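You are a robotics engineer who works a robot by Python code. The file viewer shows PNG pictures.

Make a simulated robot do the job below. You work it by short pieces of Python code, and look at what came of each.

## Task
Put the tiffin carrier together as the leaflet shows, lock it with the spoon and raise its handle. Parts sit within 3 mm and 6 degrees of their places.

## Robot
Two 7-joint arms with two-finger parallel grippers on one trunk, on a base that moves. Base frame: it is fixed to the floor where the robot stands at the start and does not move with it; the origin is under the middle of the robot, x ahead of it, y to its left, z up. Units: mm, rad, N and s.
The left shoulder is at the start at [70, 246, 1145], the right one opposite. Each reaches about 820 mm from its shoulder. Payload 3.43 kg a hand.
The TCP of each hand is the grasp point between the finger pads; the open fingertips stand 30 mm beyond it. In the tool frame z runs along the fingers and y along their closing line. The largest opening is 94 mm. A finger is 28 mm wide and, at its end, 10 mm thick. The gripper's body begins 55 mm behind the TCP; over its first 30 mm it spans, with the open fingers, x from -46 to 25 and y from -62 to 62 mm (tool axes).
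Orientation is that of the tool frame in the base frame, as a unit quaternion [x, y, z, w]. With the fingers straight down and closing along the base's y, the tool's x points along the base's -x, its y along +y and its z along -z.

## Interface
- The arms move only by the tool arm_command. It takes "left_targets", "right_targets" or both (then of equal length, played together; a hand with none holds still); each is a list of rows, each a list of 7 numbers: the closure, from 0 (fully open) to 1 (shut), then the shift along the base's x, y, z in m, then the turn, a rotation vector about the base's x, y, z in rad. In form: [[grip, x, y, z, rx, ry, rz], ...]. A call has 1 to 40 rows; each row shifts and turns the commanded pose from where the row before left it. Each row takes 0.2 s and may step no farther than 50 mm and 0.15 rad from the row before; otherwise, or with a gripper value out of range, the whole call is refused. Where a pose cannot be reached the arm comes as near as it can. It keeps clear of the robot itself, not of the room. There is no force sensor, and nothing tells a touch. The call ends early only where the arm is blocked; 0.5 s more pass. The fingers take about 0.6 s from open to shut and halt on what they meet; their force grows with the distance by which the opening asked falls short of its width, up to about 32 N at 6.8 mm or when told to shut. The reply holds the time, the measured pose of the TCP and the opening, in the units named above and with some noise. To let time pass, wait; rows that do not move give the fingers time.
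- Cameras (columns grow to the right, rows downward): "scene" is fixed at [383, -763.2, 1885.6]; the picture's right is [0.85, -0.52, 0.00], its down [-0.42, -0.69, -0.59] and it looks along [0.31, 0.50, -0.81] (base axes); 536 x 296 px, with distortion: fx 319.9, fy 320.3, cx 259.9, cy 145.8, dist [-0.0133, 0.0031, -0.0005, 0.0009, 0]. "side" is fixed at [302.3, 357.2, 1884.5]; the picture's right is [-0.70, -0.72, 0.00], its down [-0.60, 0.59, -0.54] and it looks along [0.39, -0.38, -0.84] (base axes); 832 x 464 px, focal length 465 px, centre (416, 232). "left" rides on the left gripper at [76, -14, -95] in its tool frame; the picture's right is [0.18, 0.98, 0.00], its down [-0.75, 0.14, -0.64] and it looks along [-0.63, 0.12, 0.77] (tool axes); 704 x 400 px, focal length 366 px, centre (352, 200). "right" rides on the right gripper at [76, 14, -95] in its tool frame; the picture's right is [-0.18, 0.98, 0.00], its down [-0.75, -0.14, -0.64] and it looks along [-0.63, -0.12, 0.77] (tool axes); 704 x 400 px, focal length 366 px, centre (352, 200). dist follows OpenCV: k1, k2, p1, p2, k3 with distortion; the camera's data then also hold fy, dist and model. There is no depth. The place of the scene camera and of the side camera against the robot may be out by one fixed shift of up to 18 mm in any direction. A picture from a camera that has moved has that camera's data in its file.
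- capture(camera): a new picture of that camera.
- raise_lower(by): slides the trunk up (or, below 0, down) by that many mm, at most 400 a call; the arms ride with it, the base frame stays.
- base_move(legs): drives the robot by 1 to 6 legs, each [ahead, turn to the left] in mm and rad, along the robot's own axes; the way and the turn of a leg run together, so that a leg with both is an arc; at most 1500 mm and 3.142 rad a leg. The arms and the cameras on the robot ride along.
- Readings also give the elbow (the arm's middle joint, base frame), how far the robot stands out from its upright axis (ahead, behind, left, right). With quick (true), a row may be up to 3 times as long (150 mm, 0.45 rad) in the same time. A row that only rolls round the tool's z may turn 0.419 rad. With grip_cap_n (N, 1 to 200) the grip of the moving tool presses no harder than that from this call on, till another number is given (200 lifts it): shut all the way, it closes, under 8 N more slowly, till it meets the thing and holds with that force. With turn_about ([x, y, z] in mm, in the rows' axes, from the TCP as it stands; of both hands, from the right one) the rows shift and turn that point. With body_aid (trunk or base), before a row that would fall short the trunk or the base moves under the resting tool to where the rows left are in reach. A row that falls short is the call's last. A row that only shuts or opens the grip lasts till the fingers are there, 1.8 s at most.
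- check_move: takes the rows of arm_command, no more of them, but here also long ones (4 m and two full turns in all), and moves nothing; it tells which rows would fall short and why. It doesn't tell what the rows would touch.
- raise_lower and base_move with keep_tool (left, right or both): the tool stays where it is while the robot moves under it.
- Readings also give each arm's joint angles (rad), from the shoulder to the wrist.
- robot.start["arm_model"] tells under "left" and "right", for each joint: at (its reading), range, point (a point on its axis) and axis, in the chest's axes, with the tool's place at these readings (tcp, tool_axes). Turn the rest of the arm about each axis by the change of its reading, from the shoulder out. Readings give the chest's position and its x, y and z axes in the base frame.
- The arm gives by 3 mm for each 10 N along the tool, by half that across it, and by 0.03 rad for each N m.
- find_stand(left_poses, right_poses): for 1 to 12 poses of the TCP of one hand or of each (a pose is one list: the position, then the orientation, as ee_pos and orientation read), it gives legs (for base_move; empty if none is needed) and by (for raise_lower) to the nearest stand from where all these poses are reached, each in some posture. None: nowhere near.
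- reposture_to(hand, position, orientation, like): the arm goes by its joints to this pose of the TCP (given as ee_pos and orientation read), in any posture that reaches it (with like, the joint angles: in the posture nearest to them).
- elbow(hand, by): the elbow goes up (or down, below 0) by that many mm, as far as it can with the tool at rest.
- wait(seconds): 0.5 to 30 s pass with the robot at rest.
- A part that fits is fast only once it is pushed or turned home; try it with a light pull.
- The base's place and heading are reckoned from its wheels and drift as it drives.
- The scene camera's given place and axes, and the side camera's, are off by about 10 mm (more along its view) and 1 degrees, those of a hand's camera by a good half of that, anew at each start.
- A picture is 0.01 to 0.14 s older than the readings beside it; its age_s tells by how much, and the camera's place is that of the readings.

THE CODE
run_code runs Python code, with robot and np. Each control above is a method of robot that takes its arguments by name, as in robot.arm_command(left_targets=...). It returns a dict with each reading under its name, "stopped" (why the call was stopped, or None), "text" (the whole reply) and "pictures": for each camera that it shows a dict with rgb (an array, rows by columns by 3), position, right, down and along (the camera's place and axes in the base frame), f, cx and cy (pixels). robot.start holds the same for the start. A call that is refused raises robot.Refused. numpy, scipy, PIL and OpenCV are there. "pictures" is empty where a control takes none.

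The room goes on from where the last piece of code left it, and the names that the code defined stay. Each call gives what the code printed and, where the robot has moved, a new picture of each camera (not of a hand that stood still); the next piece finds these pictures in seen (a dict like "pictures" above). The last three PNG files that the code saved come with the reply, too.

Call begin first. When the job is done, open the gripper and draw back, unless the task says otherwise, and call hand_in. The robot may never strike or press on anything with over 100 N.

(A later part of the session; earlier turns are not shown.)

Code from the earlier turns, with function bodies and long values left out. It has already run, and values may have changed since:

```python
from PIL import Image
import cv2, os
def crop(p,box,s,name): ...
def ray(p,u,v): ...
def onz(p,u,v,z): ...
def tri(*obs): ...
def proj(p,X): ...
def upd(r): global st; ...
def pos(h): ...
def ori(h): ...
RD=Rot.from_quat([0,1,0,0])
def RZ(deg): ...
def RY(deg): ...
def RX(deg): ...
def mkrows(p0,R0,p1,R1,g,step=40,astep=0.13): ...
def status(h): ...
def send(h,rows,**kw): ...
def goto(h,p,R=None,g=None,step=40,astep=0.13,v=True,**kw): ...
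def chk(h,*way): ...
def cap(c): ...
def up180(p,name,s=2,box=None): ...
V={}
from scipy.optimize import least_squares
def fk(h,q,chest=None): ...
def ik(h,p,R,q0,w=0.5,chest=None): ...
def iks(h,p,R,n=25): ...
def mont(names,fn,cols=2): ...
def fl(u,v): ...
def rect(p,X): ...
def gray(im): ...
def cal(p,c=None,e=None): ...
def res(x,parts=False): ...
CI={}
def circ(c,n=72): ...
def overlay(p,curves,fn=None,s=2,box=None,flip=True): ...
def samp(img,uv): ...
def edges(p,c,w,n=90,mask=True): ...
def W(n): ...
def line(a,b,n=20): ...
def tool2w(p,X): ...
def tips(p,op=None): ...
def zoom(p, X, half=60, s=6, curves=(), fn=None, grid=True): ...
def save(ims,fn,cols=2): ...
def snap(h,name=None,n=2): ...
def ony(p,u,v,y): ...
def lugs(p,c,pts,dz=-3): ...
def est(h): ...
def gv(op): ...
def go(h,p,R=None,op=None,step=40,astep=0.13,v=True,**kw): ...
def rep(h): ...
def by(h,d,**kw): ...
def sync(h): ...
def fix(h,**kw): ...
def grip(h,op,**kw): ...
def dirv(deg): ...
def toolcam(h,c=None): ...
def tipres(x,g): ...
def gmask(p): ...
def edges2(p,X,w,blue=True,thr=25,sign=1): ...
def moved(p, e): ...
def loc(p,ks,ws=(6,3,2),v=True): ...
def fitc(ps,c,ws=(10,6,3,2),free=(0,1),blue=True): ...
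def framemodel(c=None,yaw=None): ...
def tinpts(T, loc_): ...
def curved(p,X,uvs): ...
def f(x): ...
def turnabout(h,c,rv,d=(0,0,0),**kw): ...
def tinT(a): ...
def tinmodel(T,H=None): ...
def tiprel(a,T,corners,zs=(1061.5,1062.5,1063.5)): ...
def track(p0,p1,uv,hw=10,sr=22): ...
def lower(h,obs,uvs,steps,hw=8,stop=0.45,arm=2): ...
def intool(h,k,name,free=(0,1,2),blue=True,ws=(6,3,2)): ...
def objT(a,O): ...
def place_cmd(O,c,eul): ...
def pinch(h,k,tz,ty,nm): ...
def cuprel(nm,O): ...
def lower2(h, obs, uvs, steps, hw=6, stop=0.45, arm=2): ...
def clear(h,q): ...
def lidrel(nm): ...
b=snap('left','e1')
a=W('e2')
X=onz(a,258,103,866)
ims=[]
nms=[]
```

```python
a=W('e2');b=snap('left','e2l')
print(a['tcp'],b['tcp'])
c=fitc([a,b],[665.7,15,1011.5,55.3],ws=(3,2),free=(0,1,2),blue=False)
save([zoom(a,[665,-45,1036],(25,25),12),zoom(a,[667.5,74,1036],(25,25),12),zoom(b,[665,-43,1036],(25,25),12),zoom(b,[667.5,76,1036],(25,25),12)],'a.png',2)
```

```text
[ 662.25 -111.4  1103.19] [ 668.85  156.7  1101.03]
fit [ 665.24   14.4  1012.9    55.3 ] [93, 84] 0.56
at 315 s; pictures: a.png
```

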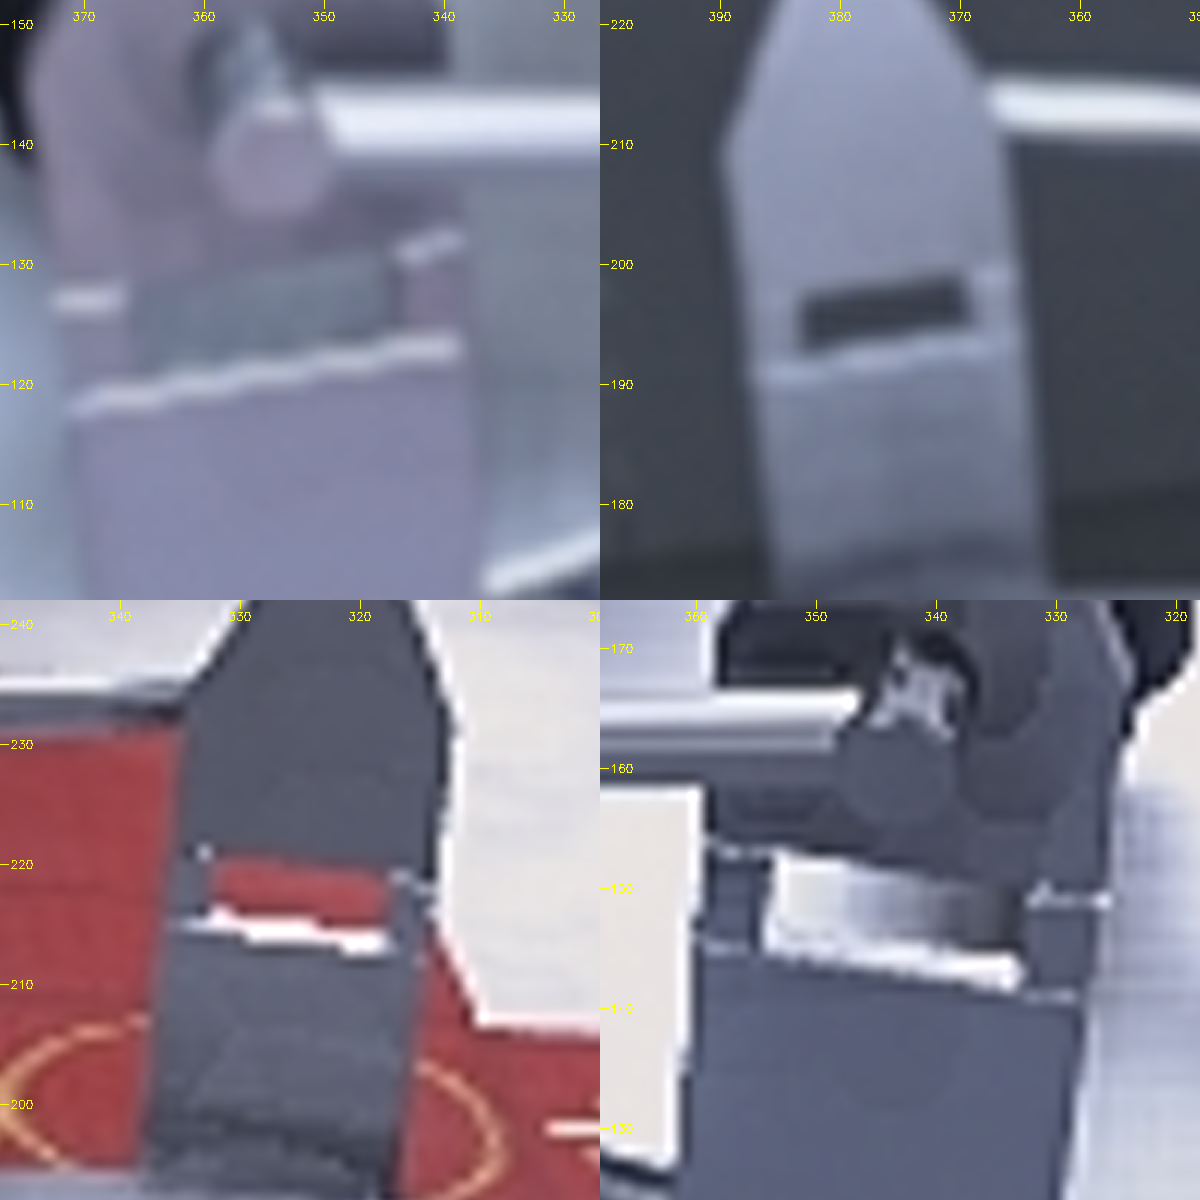

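```python
def corners(p,pts,y):
    Q=np.array([ony(p,u,v,y) for u,v in pts]);print(Q.round(1).tolist(),'centre',Q.mean(0));return Q
print('right slot from right (outer face)');corners(a,[(366.5,128),(344,131),(343.5,122.5),(366,119)],-45.3)
print('right slot from left (inner face)');corners(b,[(332.5,220.8),(317.3,219),(317.6,212.8),(333,214.6)],-42.6)
print('left slot from right (inner)');corners(a,[(383.4,197.5),(369.3,199),(368.8,192.5),(382.9,191)],73)
print('left slot from left (outer)');corners(b,[(353.6,153),(332.5,149.6),(333,141.3),(354.4,144.7)],75.7)
CI['lid']=c
go('right',[640,-200,1060],RZ(45)*RD)
go('right',[640,-268,985],RZ(0)*RD,op=60)
a=snap('right','s1');Image.fromarray(a['rgb'][::-1,::-1]).resize((1408,800),Image.BICUBIC).save('a.png')
```

```text
right slot from right (outer face)
[[657.0, -45.3, 1037.9], [670.2, -45.3, 1037.3], [670.1, -45.3, 1031.6], [656.7, -45.3, 1031.9]] centre [ 663.5   -45.3  1034.68]
right slot from left (inner face)
[[671.5, -42.6, 1037.9], [658.0, -42.6, 1038.0], [657.6, -42.6, 1032.1], [671.3, -42.6, 1032.1]] centre [ 664.61  -42.6  1035.03]
left slot from right (inner)
[[660.5, 73.0, 1037.7], [673.0, 73.0, 1037.2], [672.9, 73.0, 1031.1], [660.3, 73.0, 1031.5]] centre [ 666.7    73.   1034.37]
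left slot from left (outer)
[[673.7, 75.7, 1037.4], [661.1, 75.7, 1037.1], [660.8, 75.7, 1031.4], [673.7, 75.7, 1031.6]] centre [ 667.31   75.7  1034.35]
right est [ 640.15 -202.27 1059.97] err [ 0.15 -2.27 -0.03] read err [ 0.4 -2.2  0.5] rot err [-0.08 -0.16  0.15] open 94.1 q [2.239, 0.991, 1.175, 2.091, -0.579, -1.887, 0.841] t 317.0
right est [ 639.54 -268.32  983.86] err [-0.46 -0.32 -1.14] read err [ 0.  -0.5  0.2] rot err [0.01 0.01 0.28] open 59.5 q [2.243, 1.194, 0.946, 2.159, -0.833, -1.749, 1.414] t 319.0
at 319 s; pictures: scene, right, side, a.png
```

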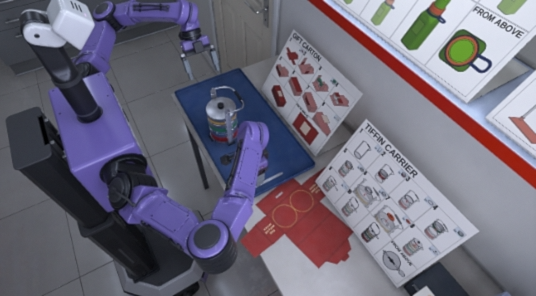

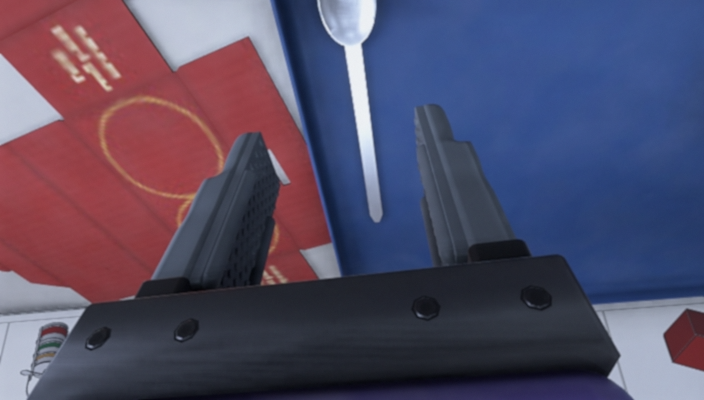

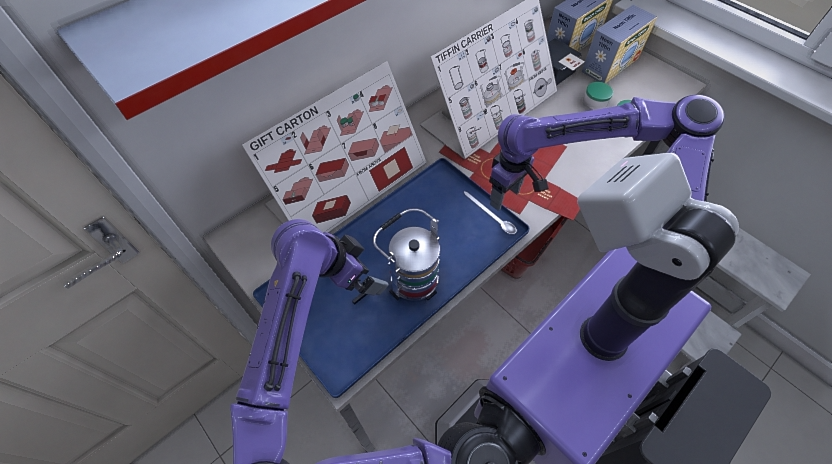

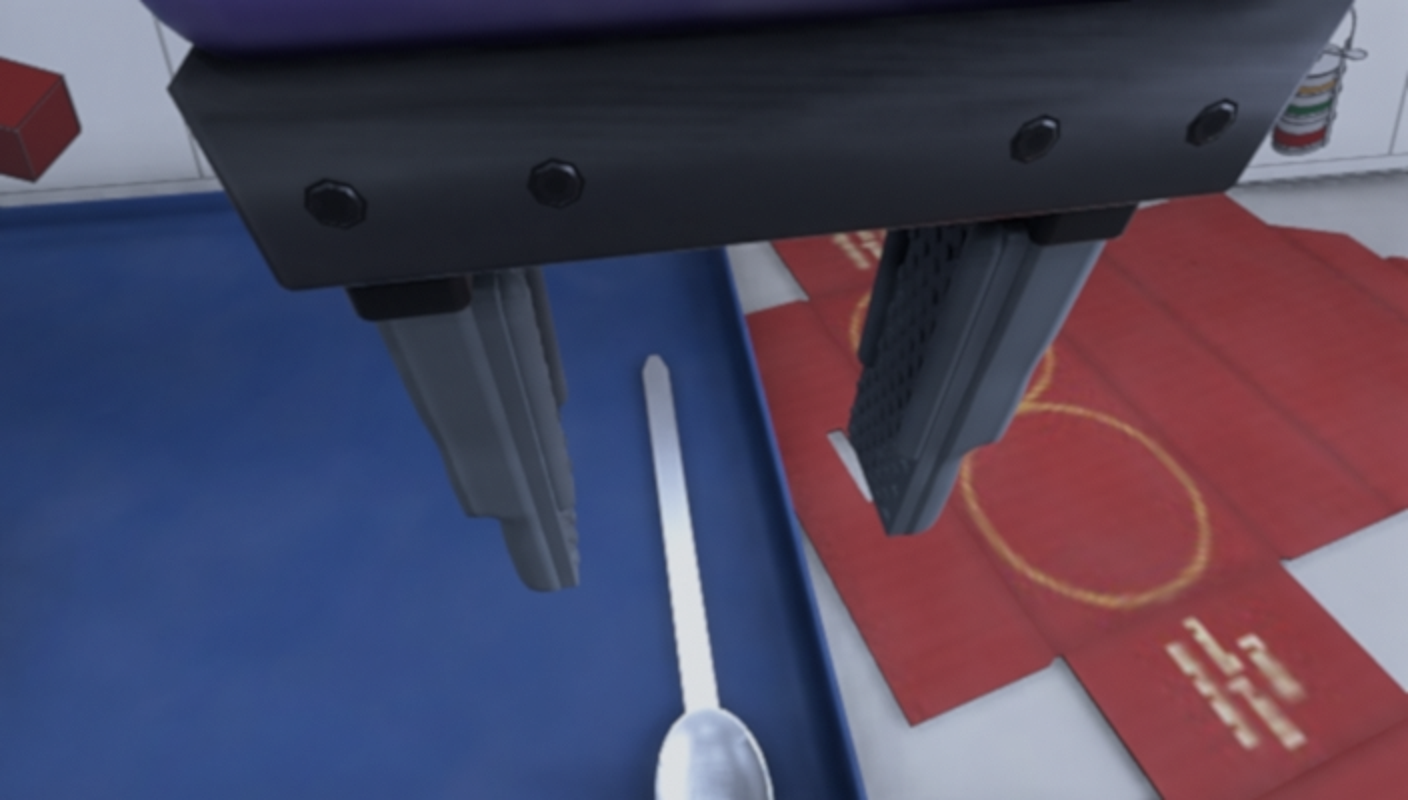

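```python
go('right',[610,-268,950],RZ(0)*RD,op=94)
a=snap('right','s2');Image.fromarray(a['rgb'][::-1,::-1]).resize((1408,800),Image.BICUBIC).save('a.png')
chk('right',([650,-290,970],RZ(45)*RD),([660,-310,950],RZ(90)*RY(-15)*RD))
```

```text
right est [ 610.22 -268.31  950.11] err [ 0.22 -0.31  0.11] read err [ 0.6 -0.1 -0.2] rot err [-0.08  0.04 -0.19] open 93.8 q [2.217, 1.276, 0.887, 2.276, -0.96, -1.695, 1.45] t 320.0
every row is in reach
at 320 s; pictures: scene, right, side, a.png
```

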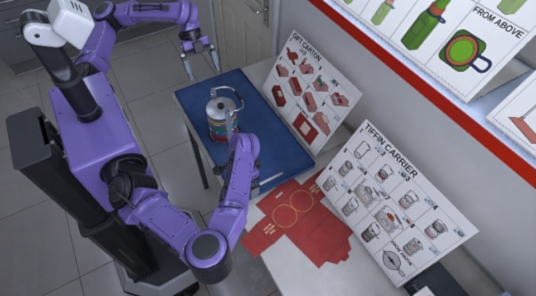

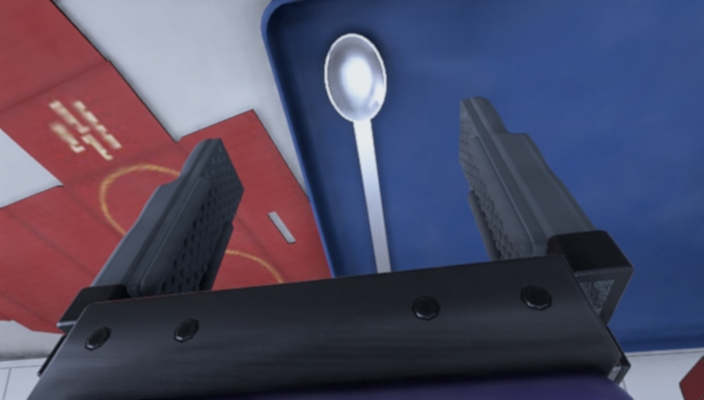

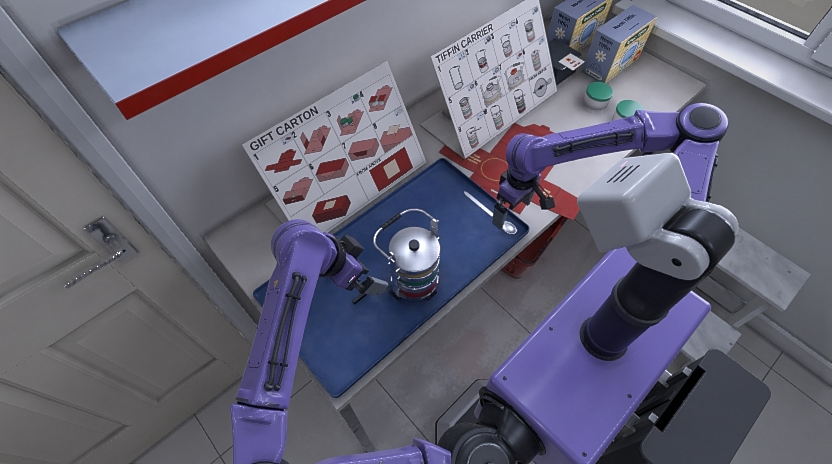

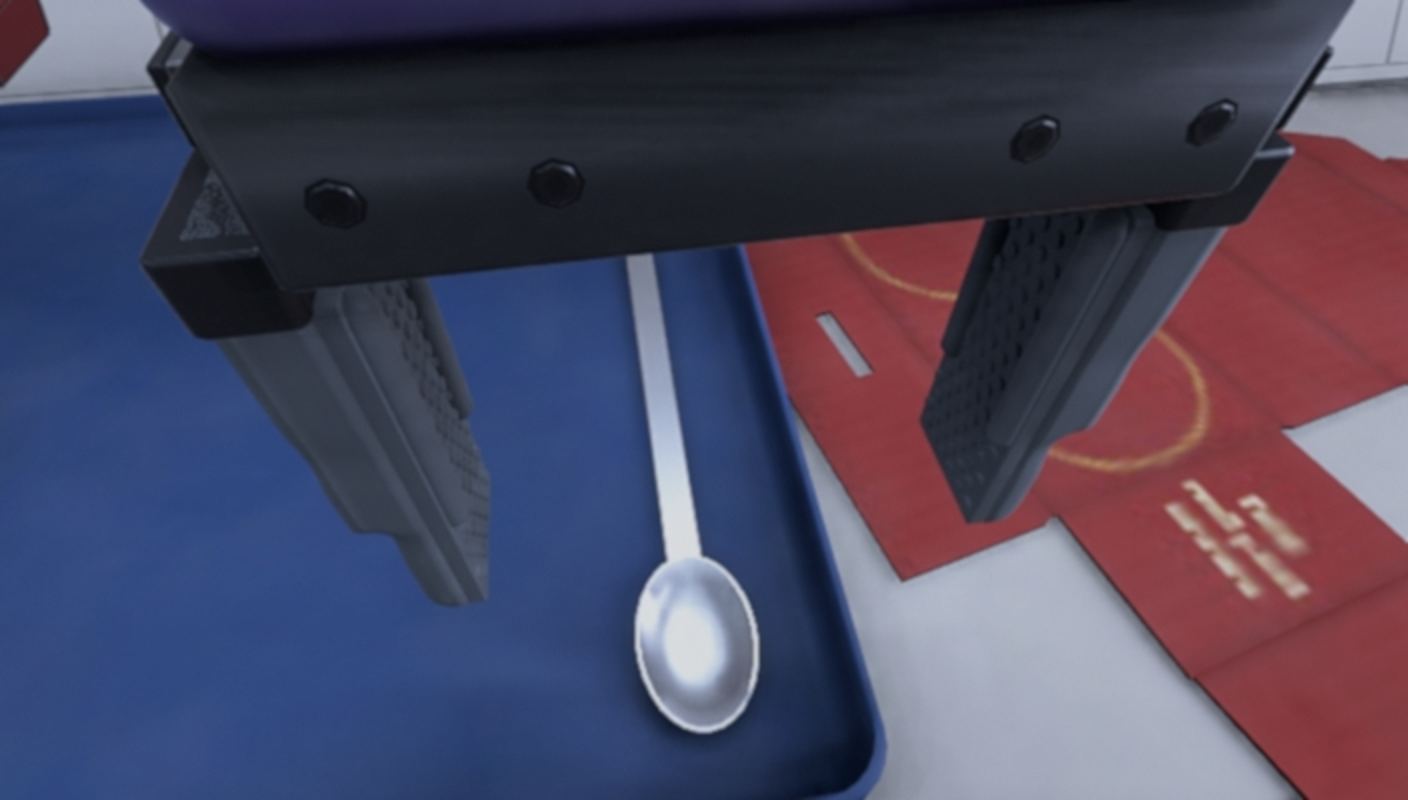

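```python
go('right',[650,-290,975],RZ(45)*RD)
go('right',[668,-310,965],RZ(90)*RY(-15)*RD)
a=snap('right','s3');Image.fromarray(a['rgb'][::-1,::-1]).resize((1408,800),Image.BICUBIC).save('a.png')
```

```text
right est [ 648.03 -289.07  975.85] err [-1.97  0.93  0.85] read err [-2.2  1.1  2.1] rot err [-0.05 -0.13 -0.09] open 93.8 q [2.154, 1.248, 1.007, 2.121, -0.873, -1.777, 0.585] t 321.9
right est [ 667.94 -309.69  964.28] err [-0.06  0.31 -0.72] read err [-0.5  0.8 -0.2] rot err [ 0.01 -0.22  0.05] open 93.8 q [2.047, 1.367, 1.07, 1.991, -0.798, -1.618, -0.52] t 324.0
at 324 s; pictures: scene, right, side, a.png
```

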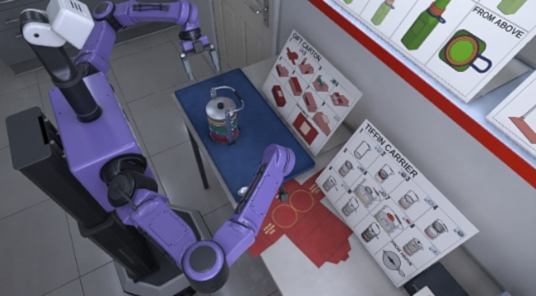

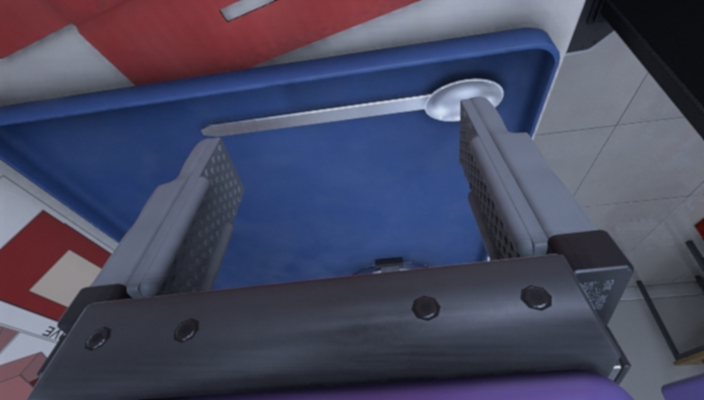

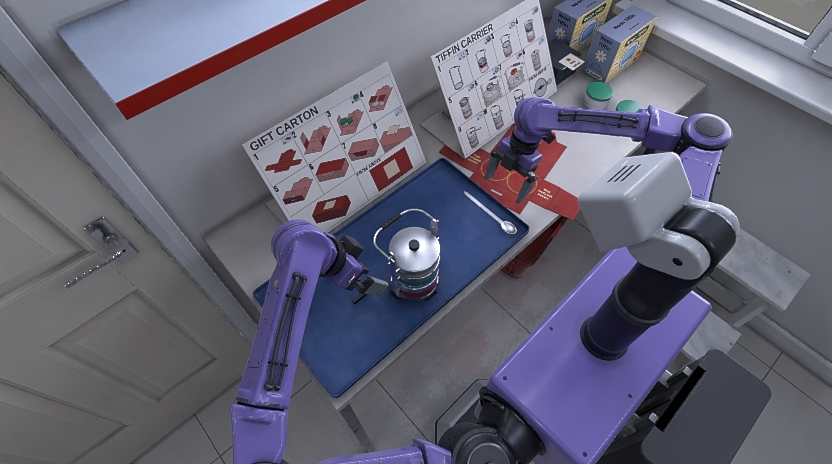

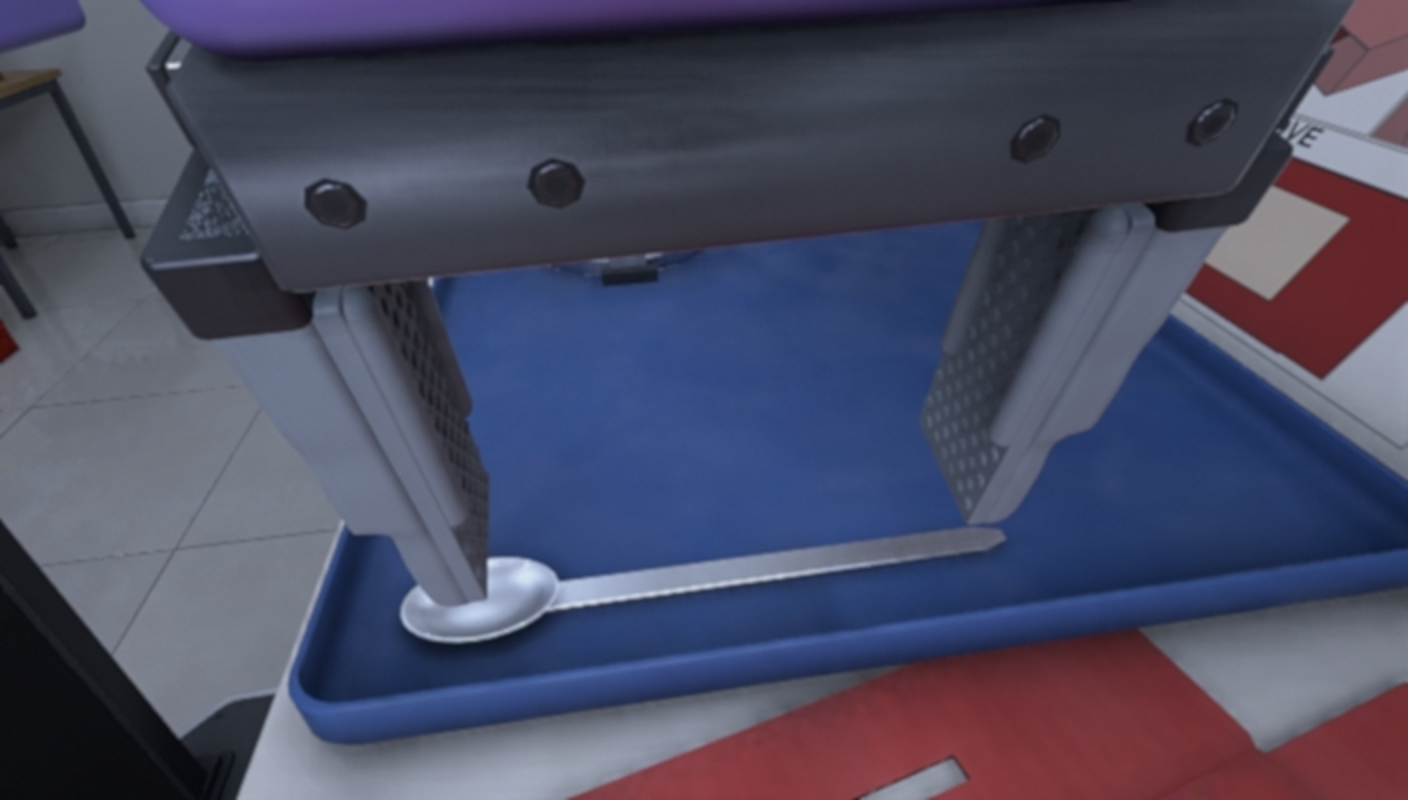

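```python
chk('right',([655,-325,935],RZ(90)*RY(-30)*RD))
go('right',[655,-325,935],RZ(90)*RY(-30)*RD)
a=snap('right','s4');Image.fromarray(a['rgb'][::-1,::-1]).resize((1408,800),Image.BICUBIC).save('a.png')
s1,s2,s3,s4=[W(k) for k in('s1','s2','s3','s4')]
tp=onz(s1,376,222,864);nk=onz(s1,353,45,869);print(tp,nk)
save([zoom(s1,tp,(20,20),10),zoom(s3,tp,(20,20),10),zoom(s4,tp,(20,20),10),zoom(s2,nk,(20,20),10),zoom(s3,nk,(20,20),10),zoom(s4,nk,(20,20),10)],'b.png',3)
```

```text
every row is in reach
right est [ 655.14 -326.12  934.54] err [ 0.14 -1.12 -0.46] read err [ 1.3 -0.4 -0.1] rot err [ 0.19 -0.22 -0.37] open 93.8 q [1.967, 1.503, 1.037, 1.936, -0.672, -1.459, -0.838] t 325.1
[ 766.33 -266.56  864.  ] [ 624.54 -261.36  869.  ]
at 325 s; pictures: scene, right, side, a.png, b.png
```

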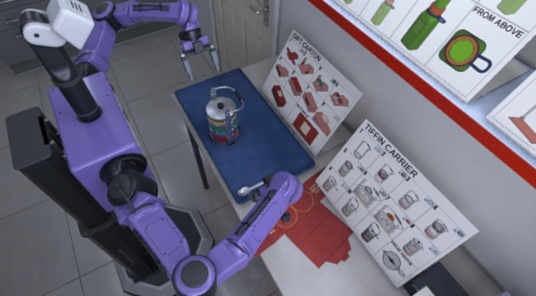

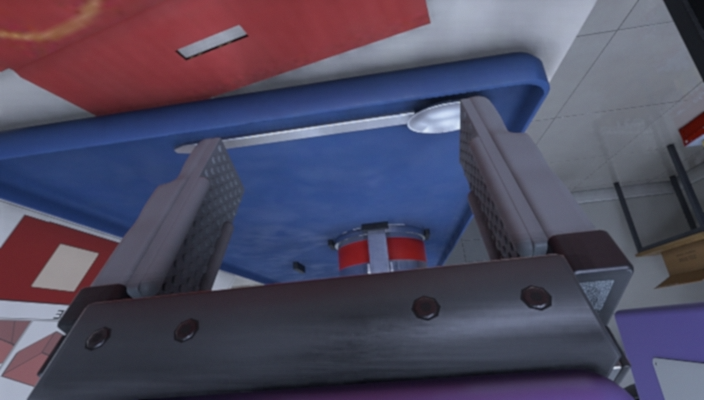

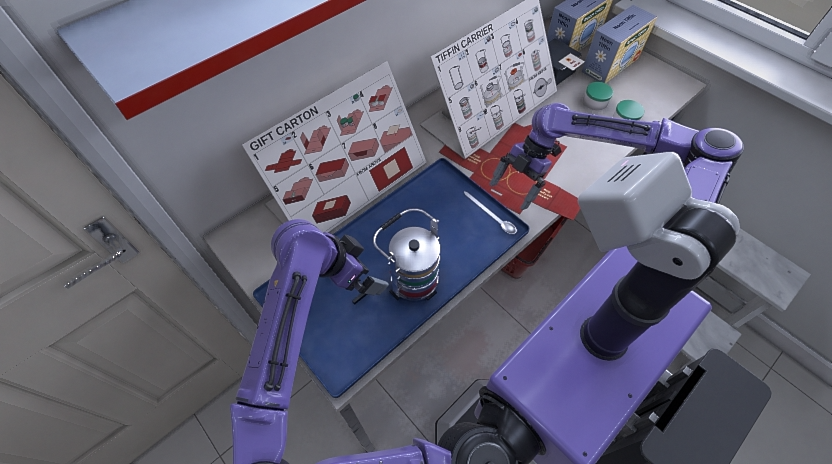

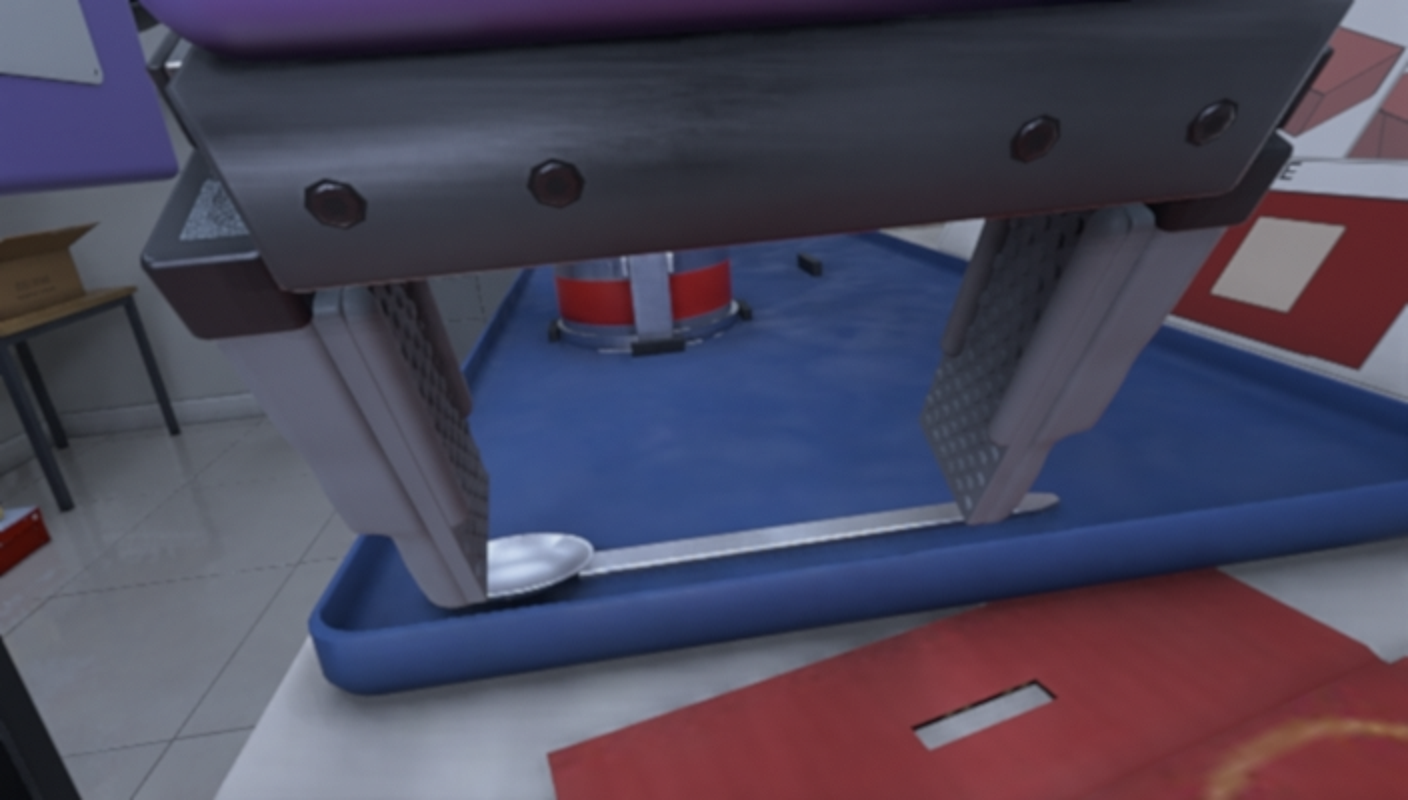

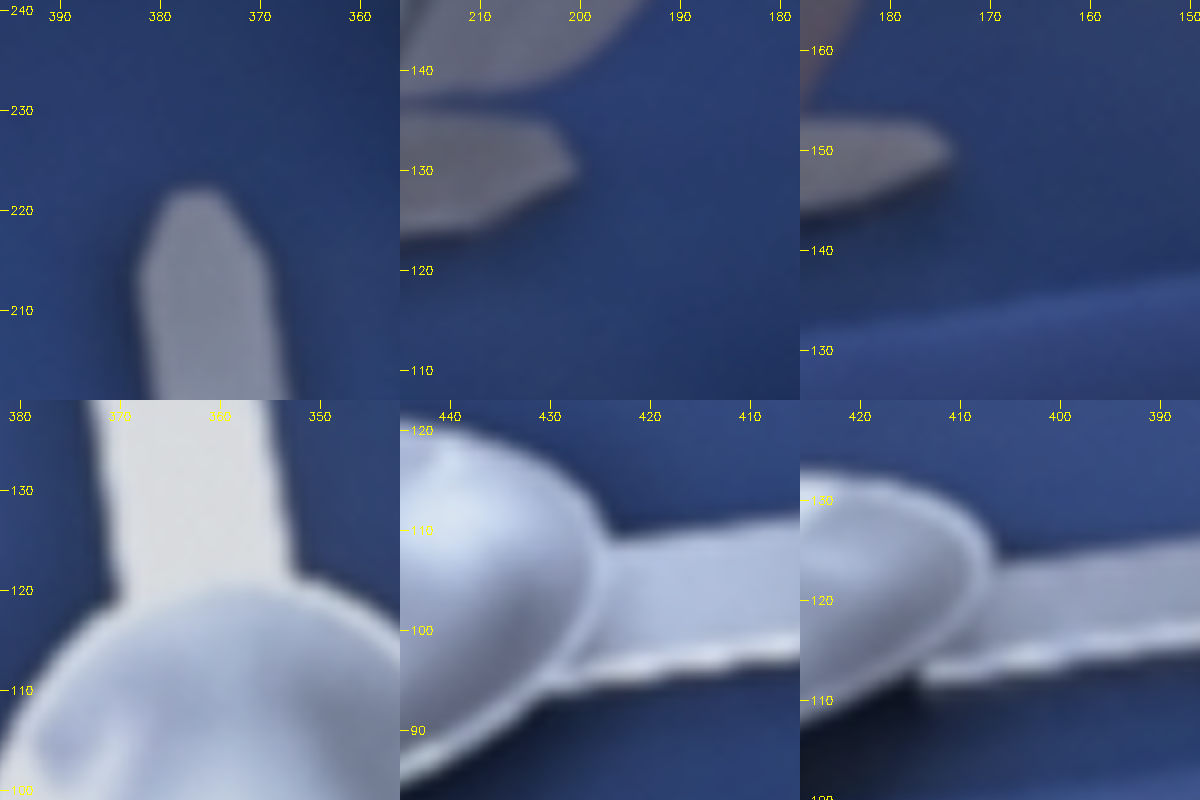

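```python
print('tip',tri((s1,376.5,222),(s3,201.7,132),(s4,175,151)))
print('sh-',tri((s1,369.3,215.5),(s3,210,124.5)))
print('neck+',tri((s2,369.3,118.7),(s3,424,108.7),(s4,406.5,123.3)))
print('neck-',tri((s2,352.5,121),(s3,430,95.7),(s4,413,114.5)))
def stemedges(p,x,y,z):
    # returns the two silhouette points across the stem at world x
    P=np.array([x,y,z]);uv=proj(p,P);t=proj(p,P+[1,0,0])-uv;t/=np.linalg.norm(t);n=np.array([-t[1],t[0]])
    if (proj(p,P+[0,1,0])-uv)@n<0: n=-n
    s=np.arange(-16,16,.1);g=p['rgb'][:,:,0].astype(np.float32)
    pr=np.mean([cv2.remap(g,(uv[0]+s*n[0]+k*t[0]).astype(np.float32)[None],(uv[1]+s*n[1]+k*t[1]).astype(np.float32)[None],cv2.INTER_LINEAR)[0] for k in range(-4,5)],0)
    d=np.gradient(np.convolve(pr,np.ones(9)/9,'same'));d[:10]=0;d[-10:]=0
    return uv+s[np.argmax(d)]*n,uv+s[np.argmin(d)]*n
for x in (632,650,670,690,710,730):
    y=-261.4-5.2*(x-624)/142;z=868-4*(x-624)/142;L=[]
    for p in (s1,s2,s3,s4):
        e=stemedges(p,x,y,z);L.append([onz(p,*q,z)[1].round(1) for q in e])
    print(x,round(z,1),np.array(L).tolist())
```

```text
tip (array([ 763.14, -265.81,  868.07]), [0.4, 0.5, 0.1])
sh- (array([ 755.4 , -270.51,  867.8 ]), [0.4, 0.4])
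neck+ (array([ 624.82, -257.55,  868.78]), [0.2, 0.6, 0.5])
neck- (array([ 622.04, -267.26,  870.31]), [1.6, 0.3, 1.5])
632 867.8 [[-266.8, -257.1], [-267.2, -257.5], [-267.1, -256.5], [-267.2, -256.3]]
650 867.3 [[-267.3, -257.7], [-267.6, -258.1], [-267.2, -256.7], [-267.3, -256.0]]
670 866.7 [[-267.8, -258.1], [-268.4, -258.7], [-267.1, -256.3], [-266.9, -255.7]]
690 866.1 [[-268.4, -258.8], [-269.0, -259.2], [-267.1, -256.7], [-266.2, -255.2]]
710 865.6 [[-269.2, -259.3], [-269.8, -259.7], [-267.2, -256.6], [-266.0, -255.0]]
730 865.0 [[-269.8, -259.7], [-270.6, -260.3], [-267.4, -256.9], [-265.5, -254.6]]
at 325 s; pictures: none, as the robot has not moved
```

```python
def enh(p,g=2.2,lo=10,hi=130):
    q=dict(p);q['rgb']=(np.clip((p['rgb'].astype(np.float32)-lo)/(hi-lo),0,1)**0.8*255).astype(np.uint8);return q
s4=snap('right','s4',n=6)
save([zoom(enh(s4),(400,122),(70,22),9),zoom(enh(s4),(230,140),(70,22),9),zoom(enh(s3),(440,102),(70,22),9),zoom(enh(s3),(250,128),(70,22),9)],'a.png',1)
```

```text
at 325 s; pictures: a.png
```

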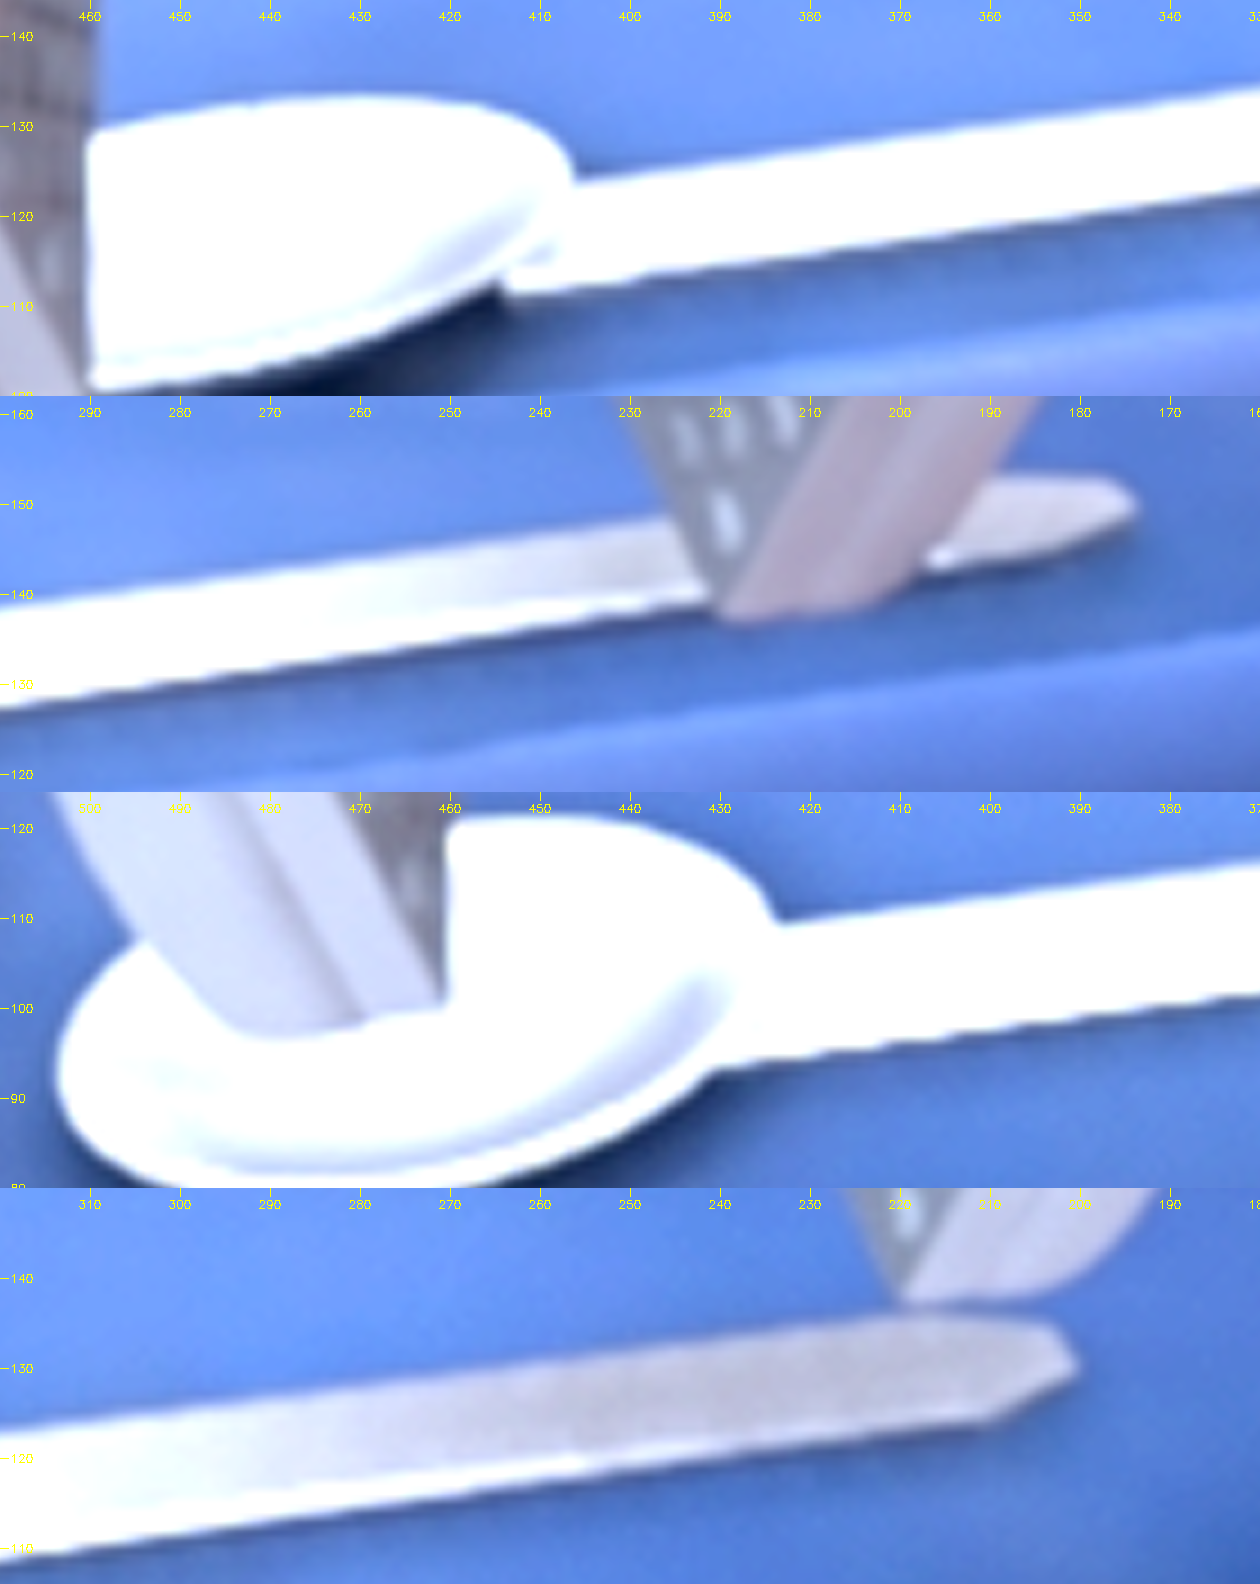

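```python
def ell(c,n=90):
    t=np.linspace(0,2*np.pi,n,endpoint=False);P=np.c_[c[3]*np.cos(t),c[4]*np.sin(t),0*t];return RZ(c[5]).apply(P)+c[:3]
c=np.array([602,-261.5,870,22,15,-1.6])
for w in (6,3,2):
    ob=[edges2(p,ell(c),w,True) for p in (s1,s2,s3,s4)]
    f=lambda x:np.concatenate([((proj(p,ell(np.r_[x,c[5]])[o[0]])-o[1])*o[2]).sum(1) for p,o in zip((s1,s2,s3,s4),ob)])
    s=least_squares(f,c[:5],loss='soft_l1',f_scale=.5);c[:5]=s.x
print(c,[len(o[0]) for o in ob],np.std(s.fun));BOWL=c.copy()
save([zoom(p,c[:3],(100,60),4,[ell(c)]) for p in (s1,s2,s3,s4)],'a.png',2)
```

```text
[ 602.05 -261.26  871.36   22.81   15.24   -1.6 ] [37, 81, 47, 37] 0.6534854530887563
at 325 s; pictures: a.png
```

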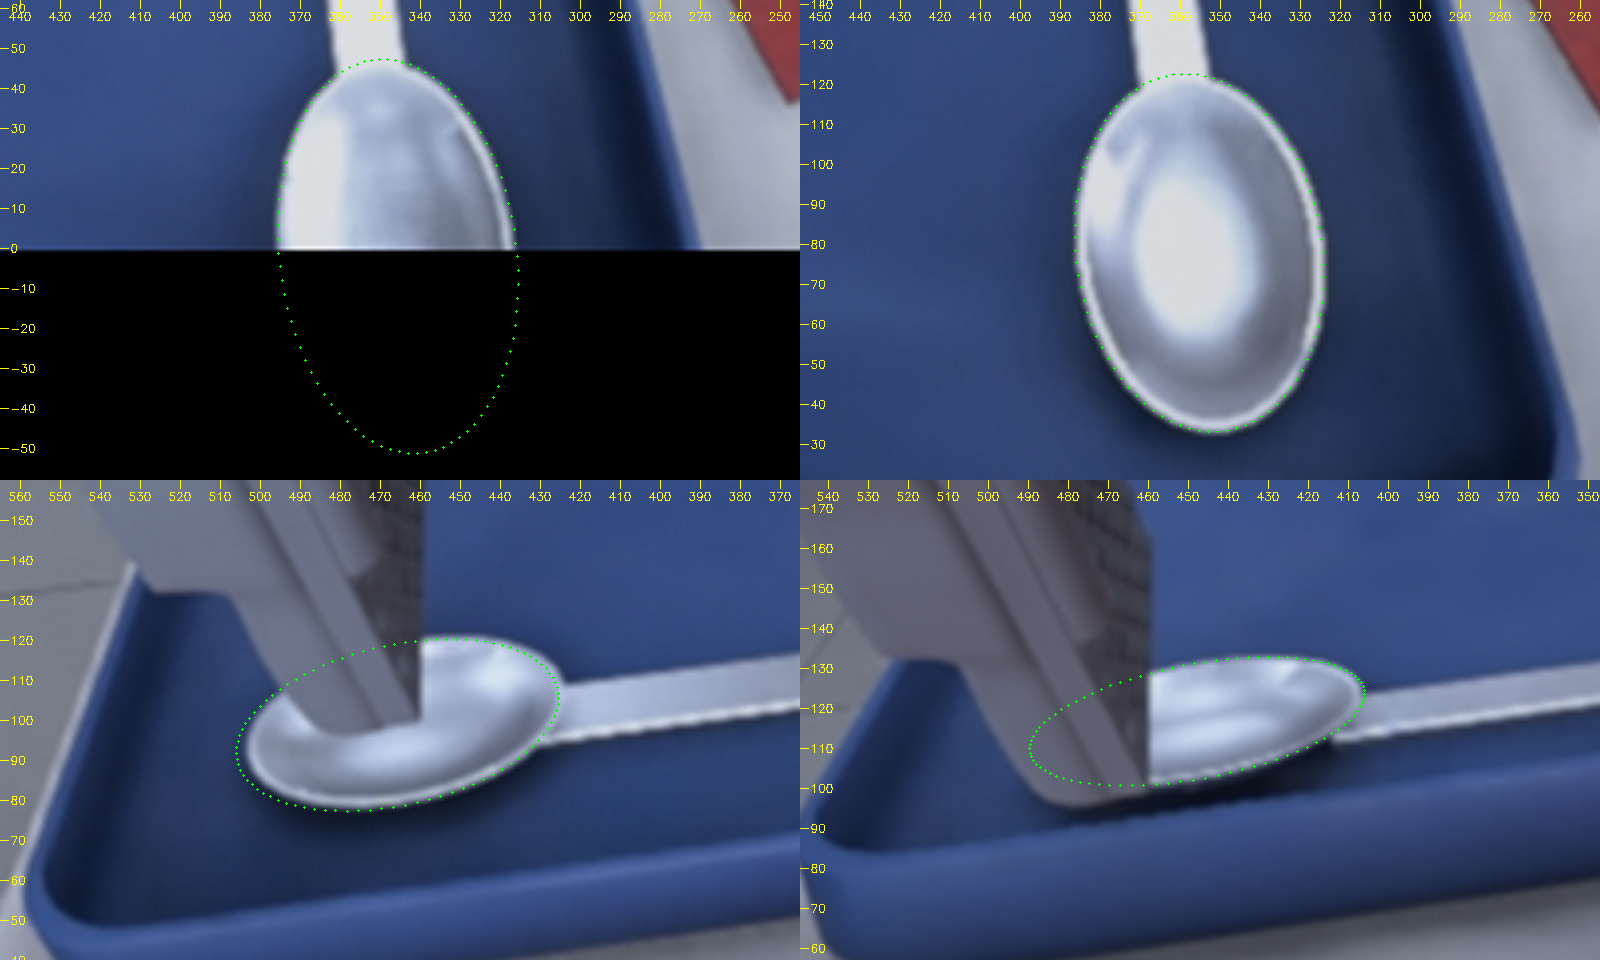

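```python
for z in (863,870,875,880,885): print(z,onz(s2,283,110,z),onz(s2,268,60,z),'|',onz(s3,450,59,z),onz(s4,450,93,z))
print('foot',onz(s2,300,110,863),onz(s2,286,60,863))
go('right',[650,-295,975],RZ(80)*RD)
go('right',[603,-261.3,935],RZ(-1.8)*RD,op=42)
a=snap('right','s5');zoom(a,(352,140),(170,130),3,[ell(BOWL)]+tips(a),fn='a.png');
```

```text
863 [ 614.27 -303.9   863.  ] [ 586.81 -303.26  863.  ] | [ 610.19 -284.43  863.  ] [ 600.02 -272.    863.  ]
870 [ 611.16 -301.82  870.  ] [ 584.73 -301.21  870.  ] | [ 611.72 -289.48  870.  ] [ 602.08 -282.28  870.  ]
875 [ 608.94 -300.34  875.  ] [ 583.25 -299.74  875.  ] | [ 612.81 -293.09  875.  ] [ 603.55 -289.62  875.  ]
880 [ 606.72 -298.86  880.  ] [ 581.76 -298.28  880.  ] | [ 613.91 -296.69  880.  ] [ 605.02 -296.96  880.  ]
885 [ 604.5  -297.38  885.  ] [ 580.28 -296.82  885.  ] | [ 615.  -300.3  885. ] [ 606.5 -304.3  885. ]
foot [ 615.9  -294.68  863.  ] [ 588.39 -294.34  863.  ]
right est [ 649.87 -296.08  974.79] err [-0.13 -1.08 -0.21] read err [-0.1 -2.1 -0.3] rot err [ 0.17 -0.45 -0.26] open 93.8 q [2.073, 1.283, 1.093, 2.117, -0.887, -1.81, -0.024] t 326.8
right est [ 602.2  -260.67  935.82] err [-0.8   0.63  0.82] read err [-1.   0.5  1.1] rot err [-0.37 -0.08 -0.15] open 42.4 q [2.154, 1.278, 0.911, 2.307, -1.016, -1.674, 1.517] t 329.5
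at 330 s; pictures: scene, right, side, a.png
```

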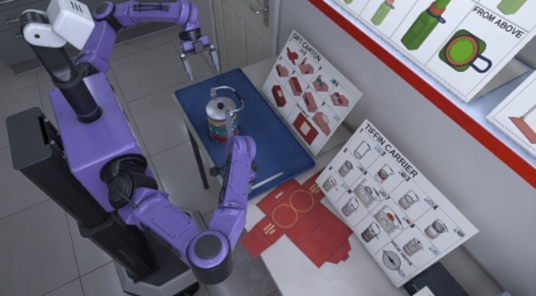

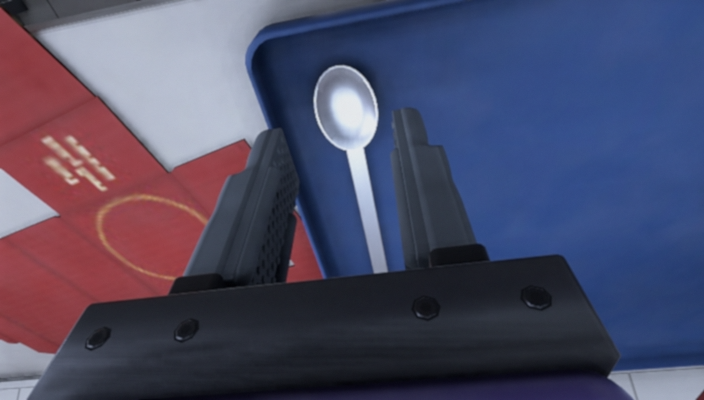

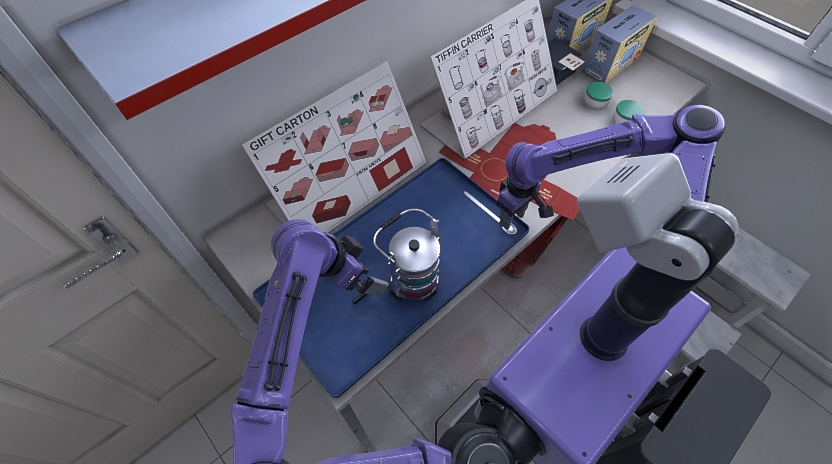

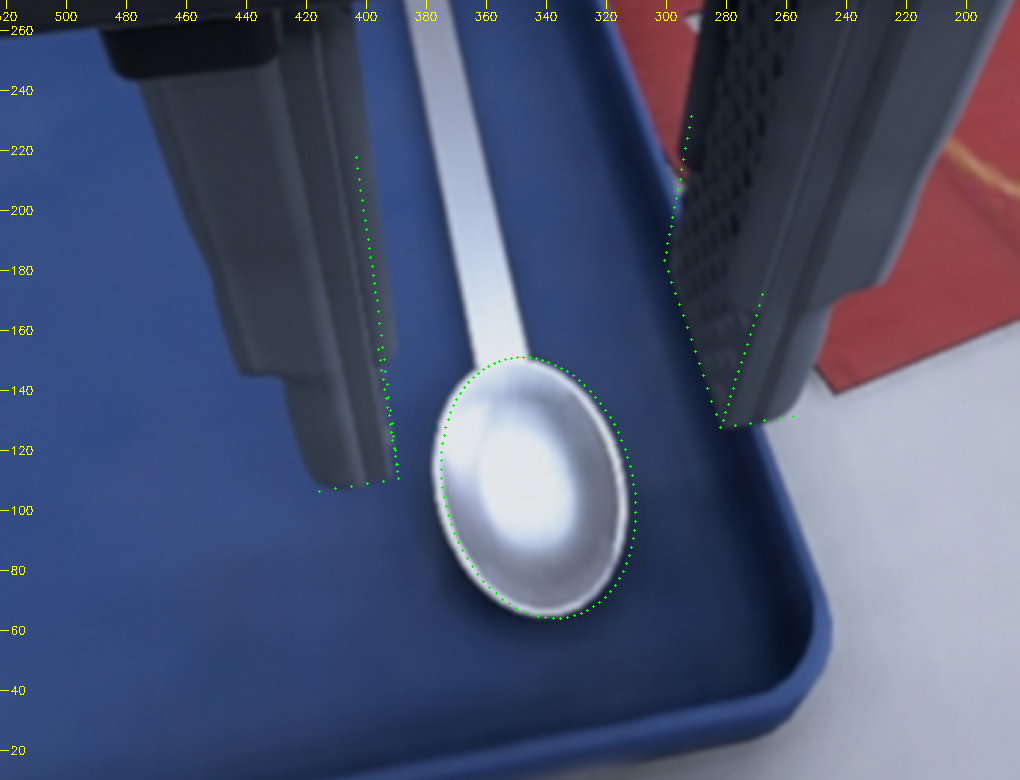

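```python
def fitbowl(a,c=None,free=(0,1),ws=(6,3,2),blue=True):
    c=(BOWL if c is None else c).copy();free=list(free)
    for w in ws:
        o=edges2(a,ell(c),w,blue)
        def f(x):
            d=c.copy();d[free]=x;return ((proj(a,ell(d)[o[0]])-o[1])*o[2]).sum(1)
        s=least_squares(f,c[free],loss='soft_l1',f_scale=.5);c[free]=s.x
    print('bowl',c,len(o[0]),np.std(s.fun).round(2),'in tool',a['R'].inv().apply(c[:3]-a['tcp']));return c
fitbowl(a)
go('right',[603,-260.8,908],op=40,step=10)
a=snap('right','s6');c=fitbowl(a);fitbowl(a,c,free=(0,1,2))
zoom(a,(352,150),(150,120),4,[ell(c)]+tips(a),fn='a.png');
```

```text
bowl [ 602.46 -259.98  871.36   22.81   15.24   -1.6 ] 82 0.28 in tool [-0.08  1.06 64.33]
right est [ 602.23 -260.73  908.58] err [-0.77  0.07  0.58] read err [-0.1 -0.8  0.8] rot err [-0.33 -0.05 -0.28] open 40.2 q [2.098, 1.262, 0.878, 2.299, -1.11, -1.593, 1.494] t 330.6
bowl [ 601.94 -259.43  871.36   22.81   15.24   -1.6 ] 72 0.42 in tool [ 0.1   1.14 37.13]
bowl [ 602.75 -259.81  869.51   22.81   15.24   -1.6 ] 72 0.28 in tool [-0.72  0.79 38.98]
at 331 s; pictures: scene, right, side, a.png
```

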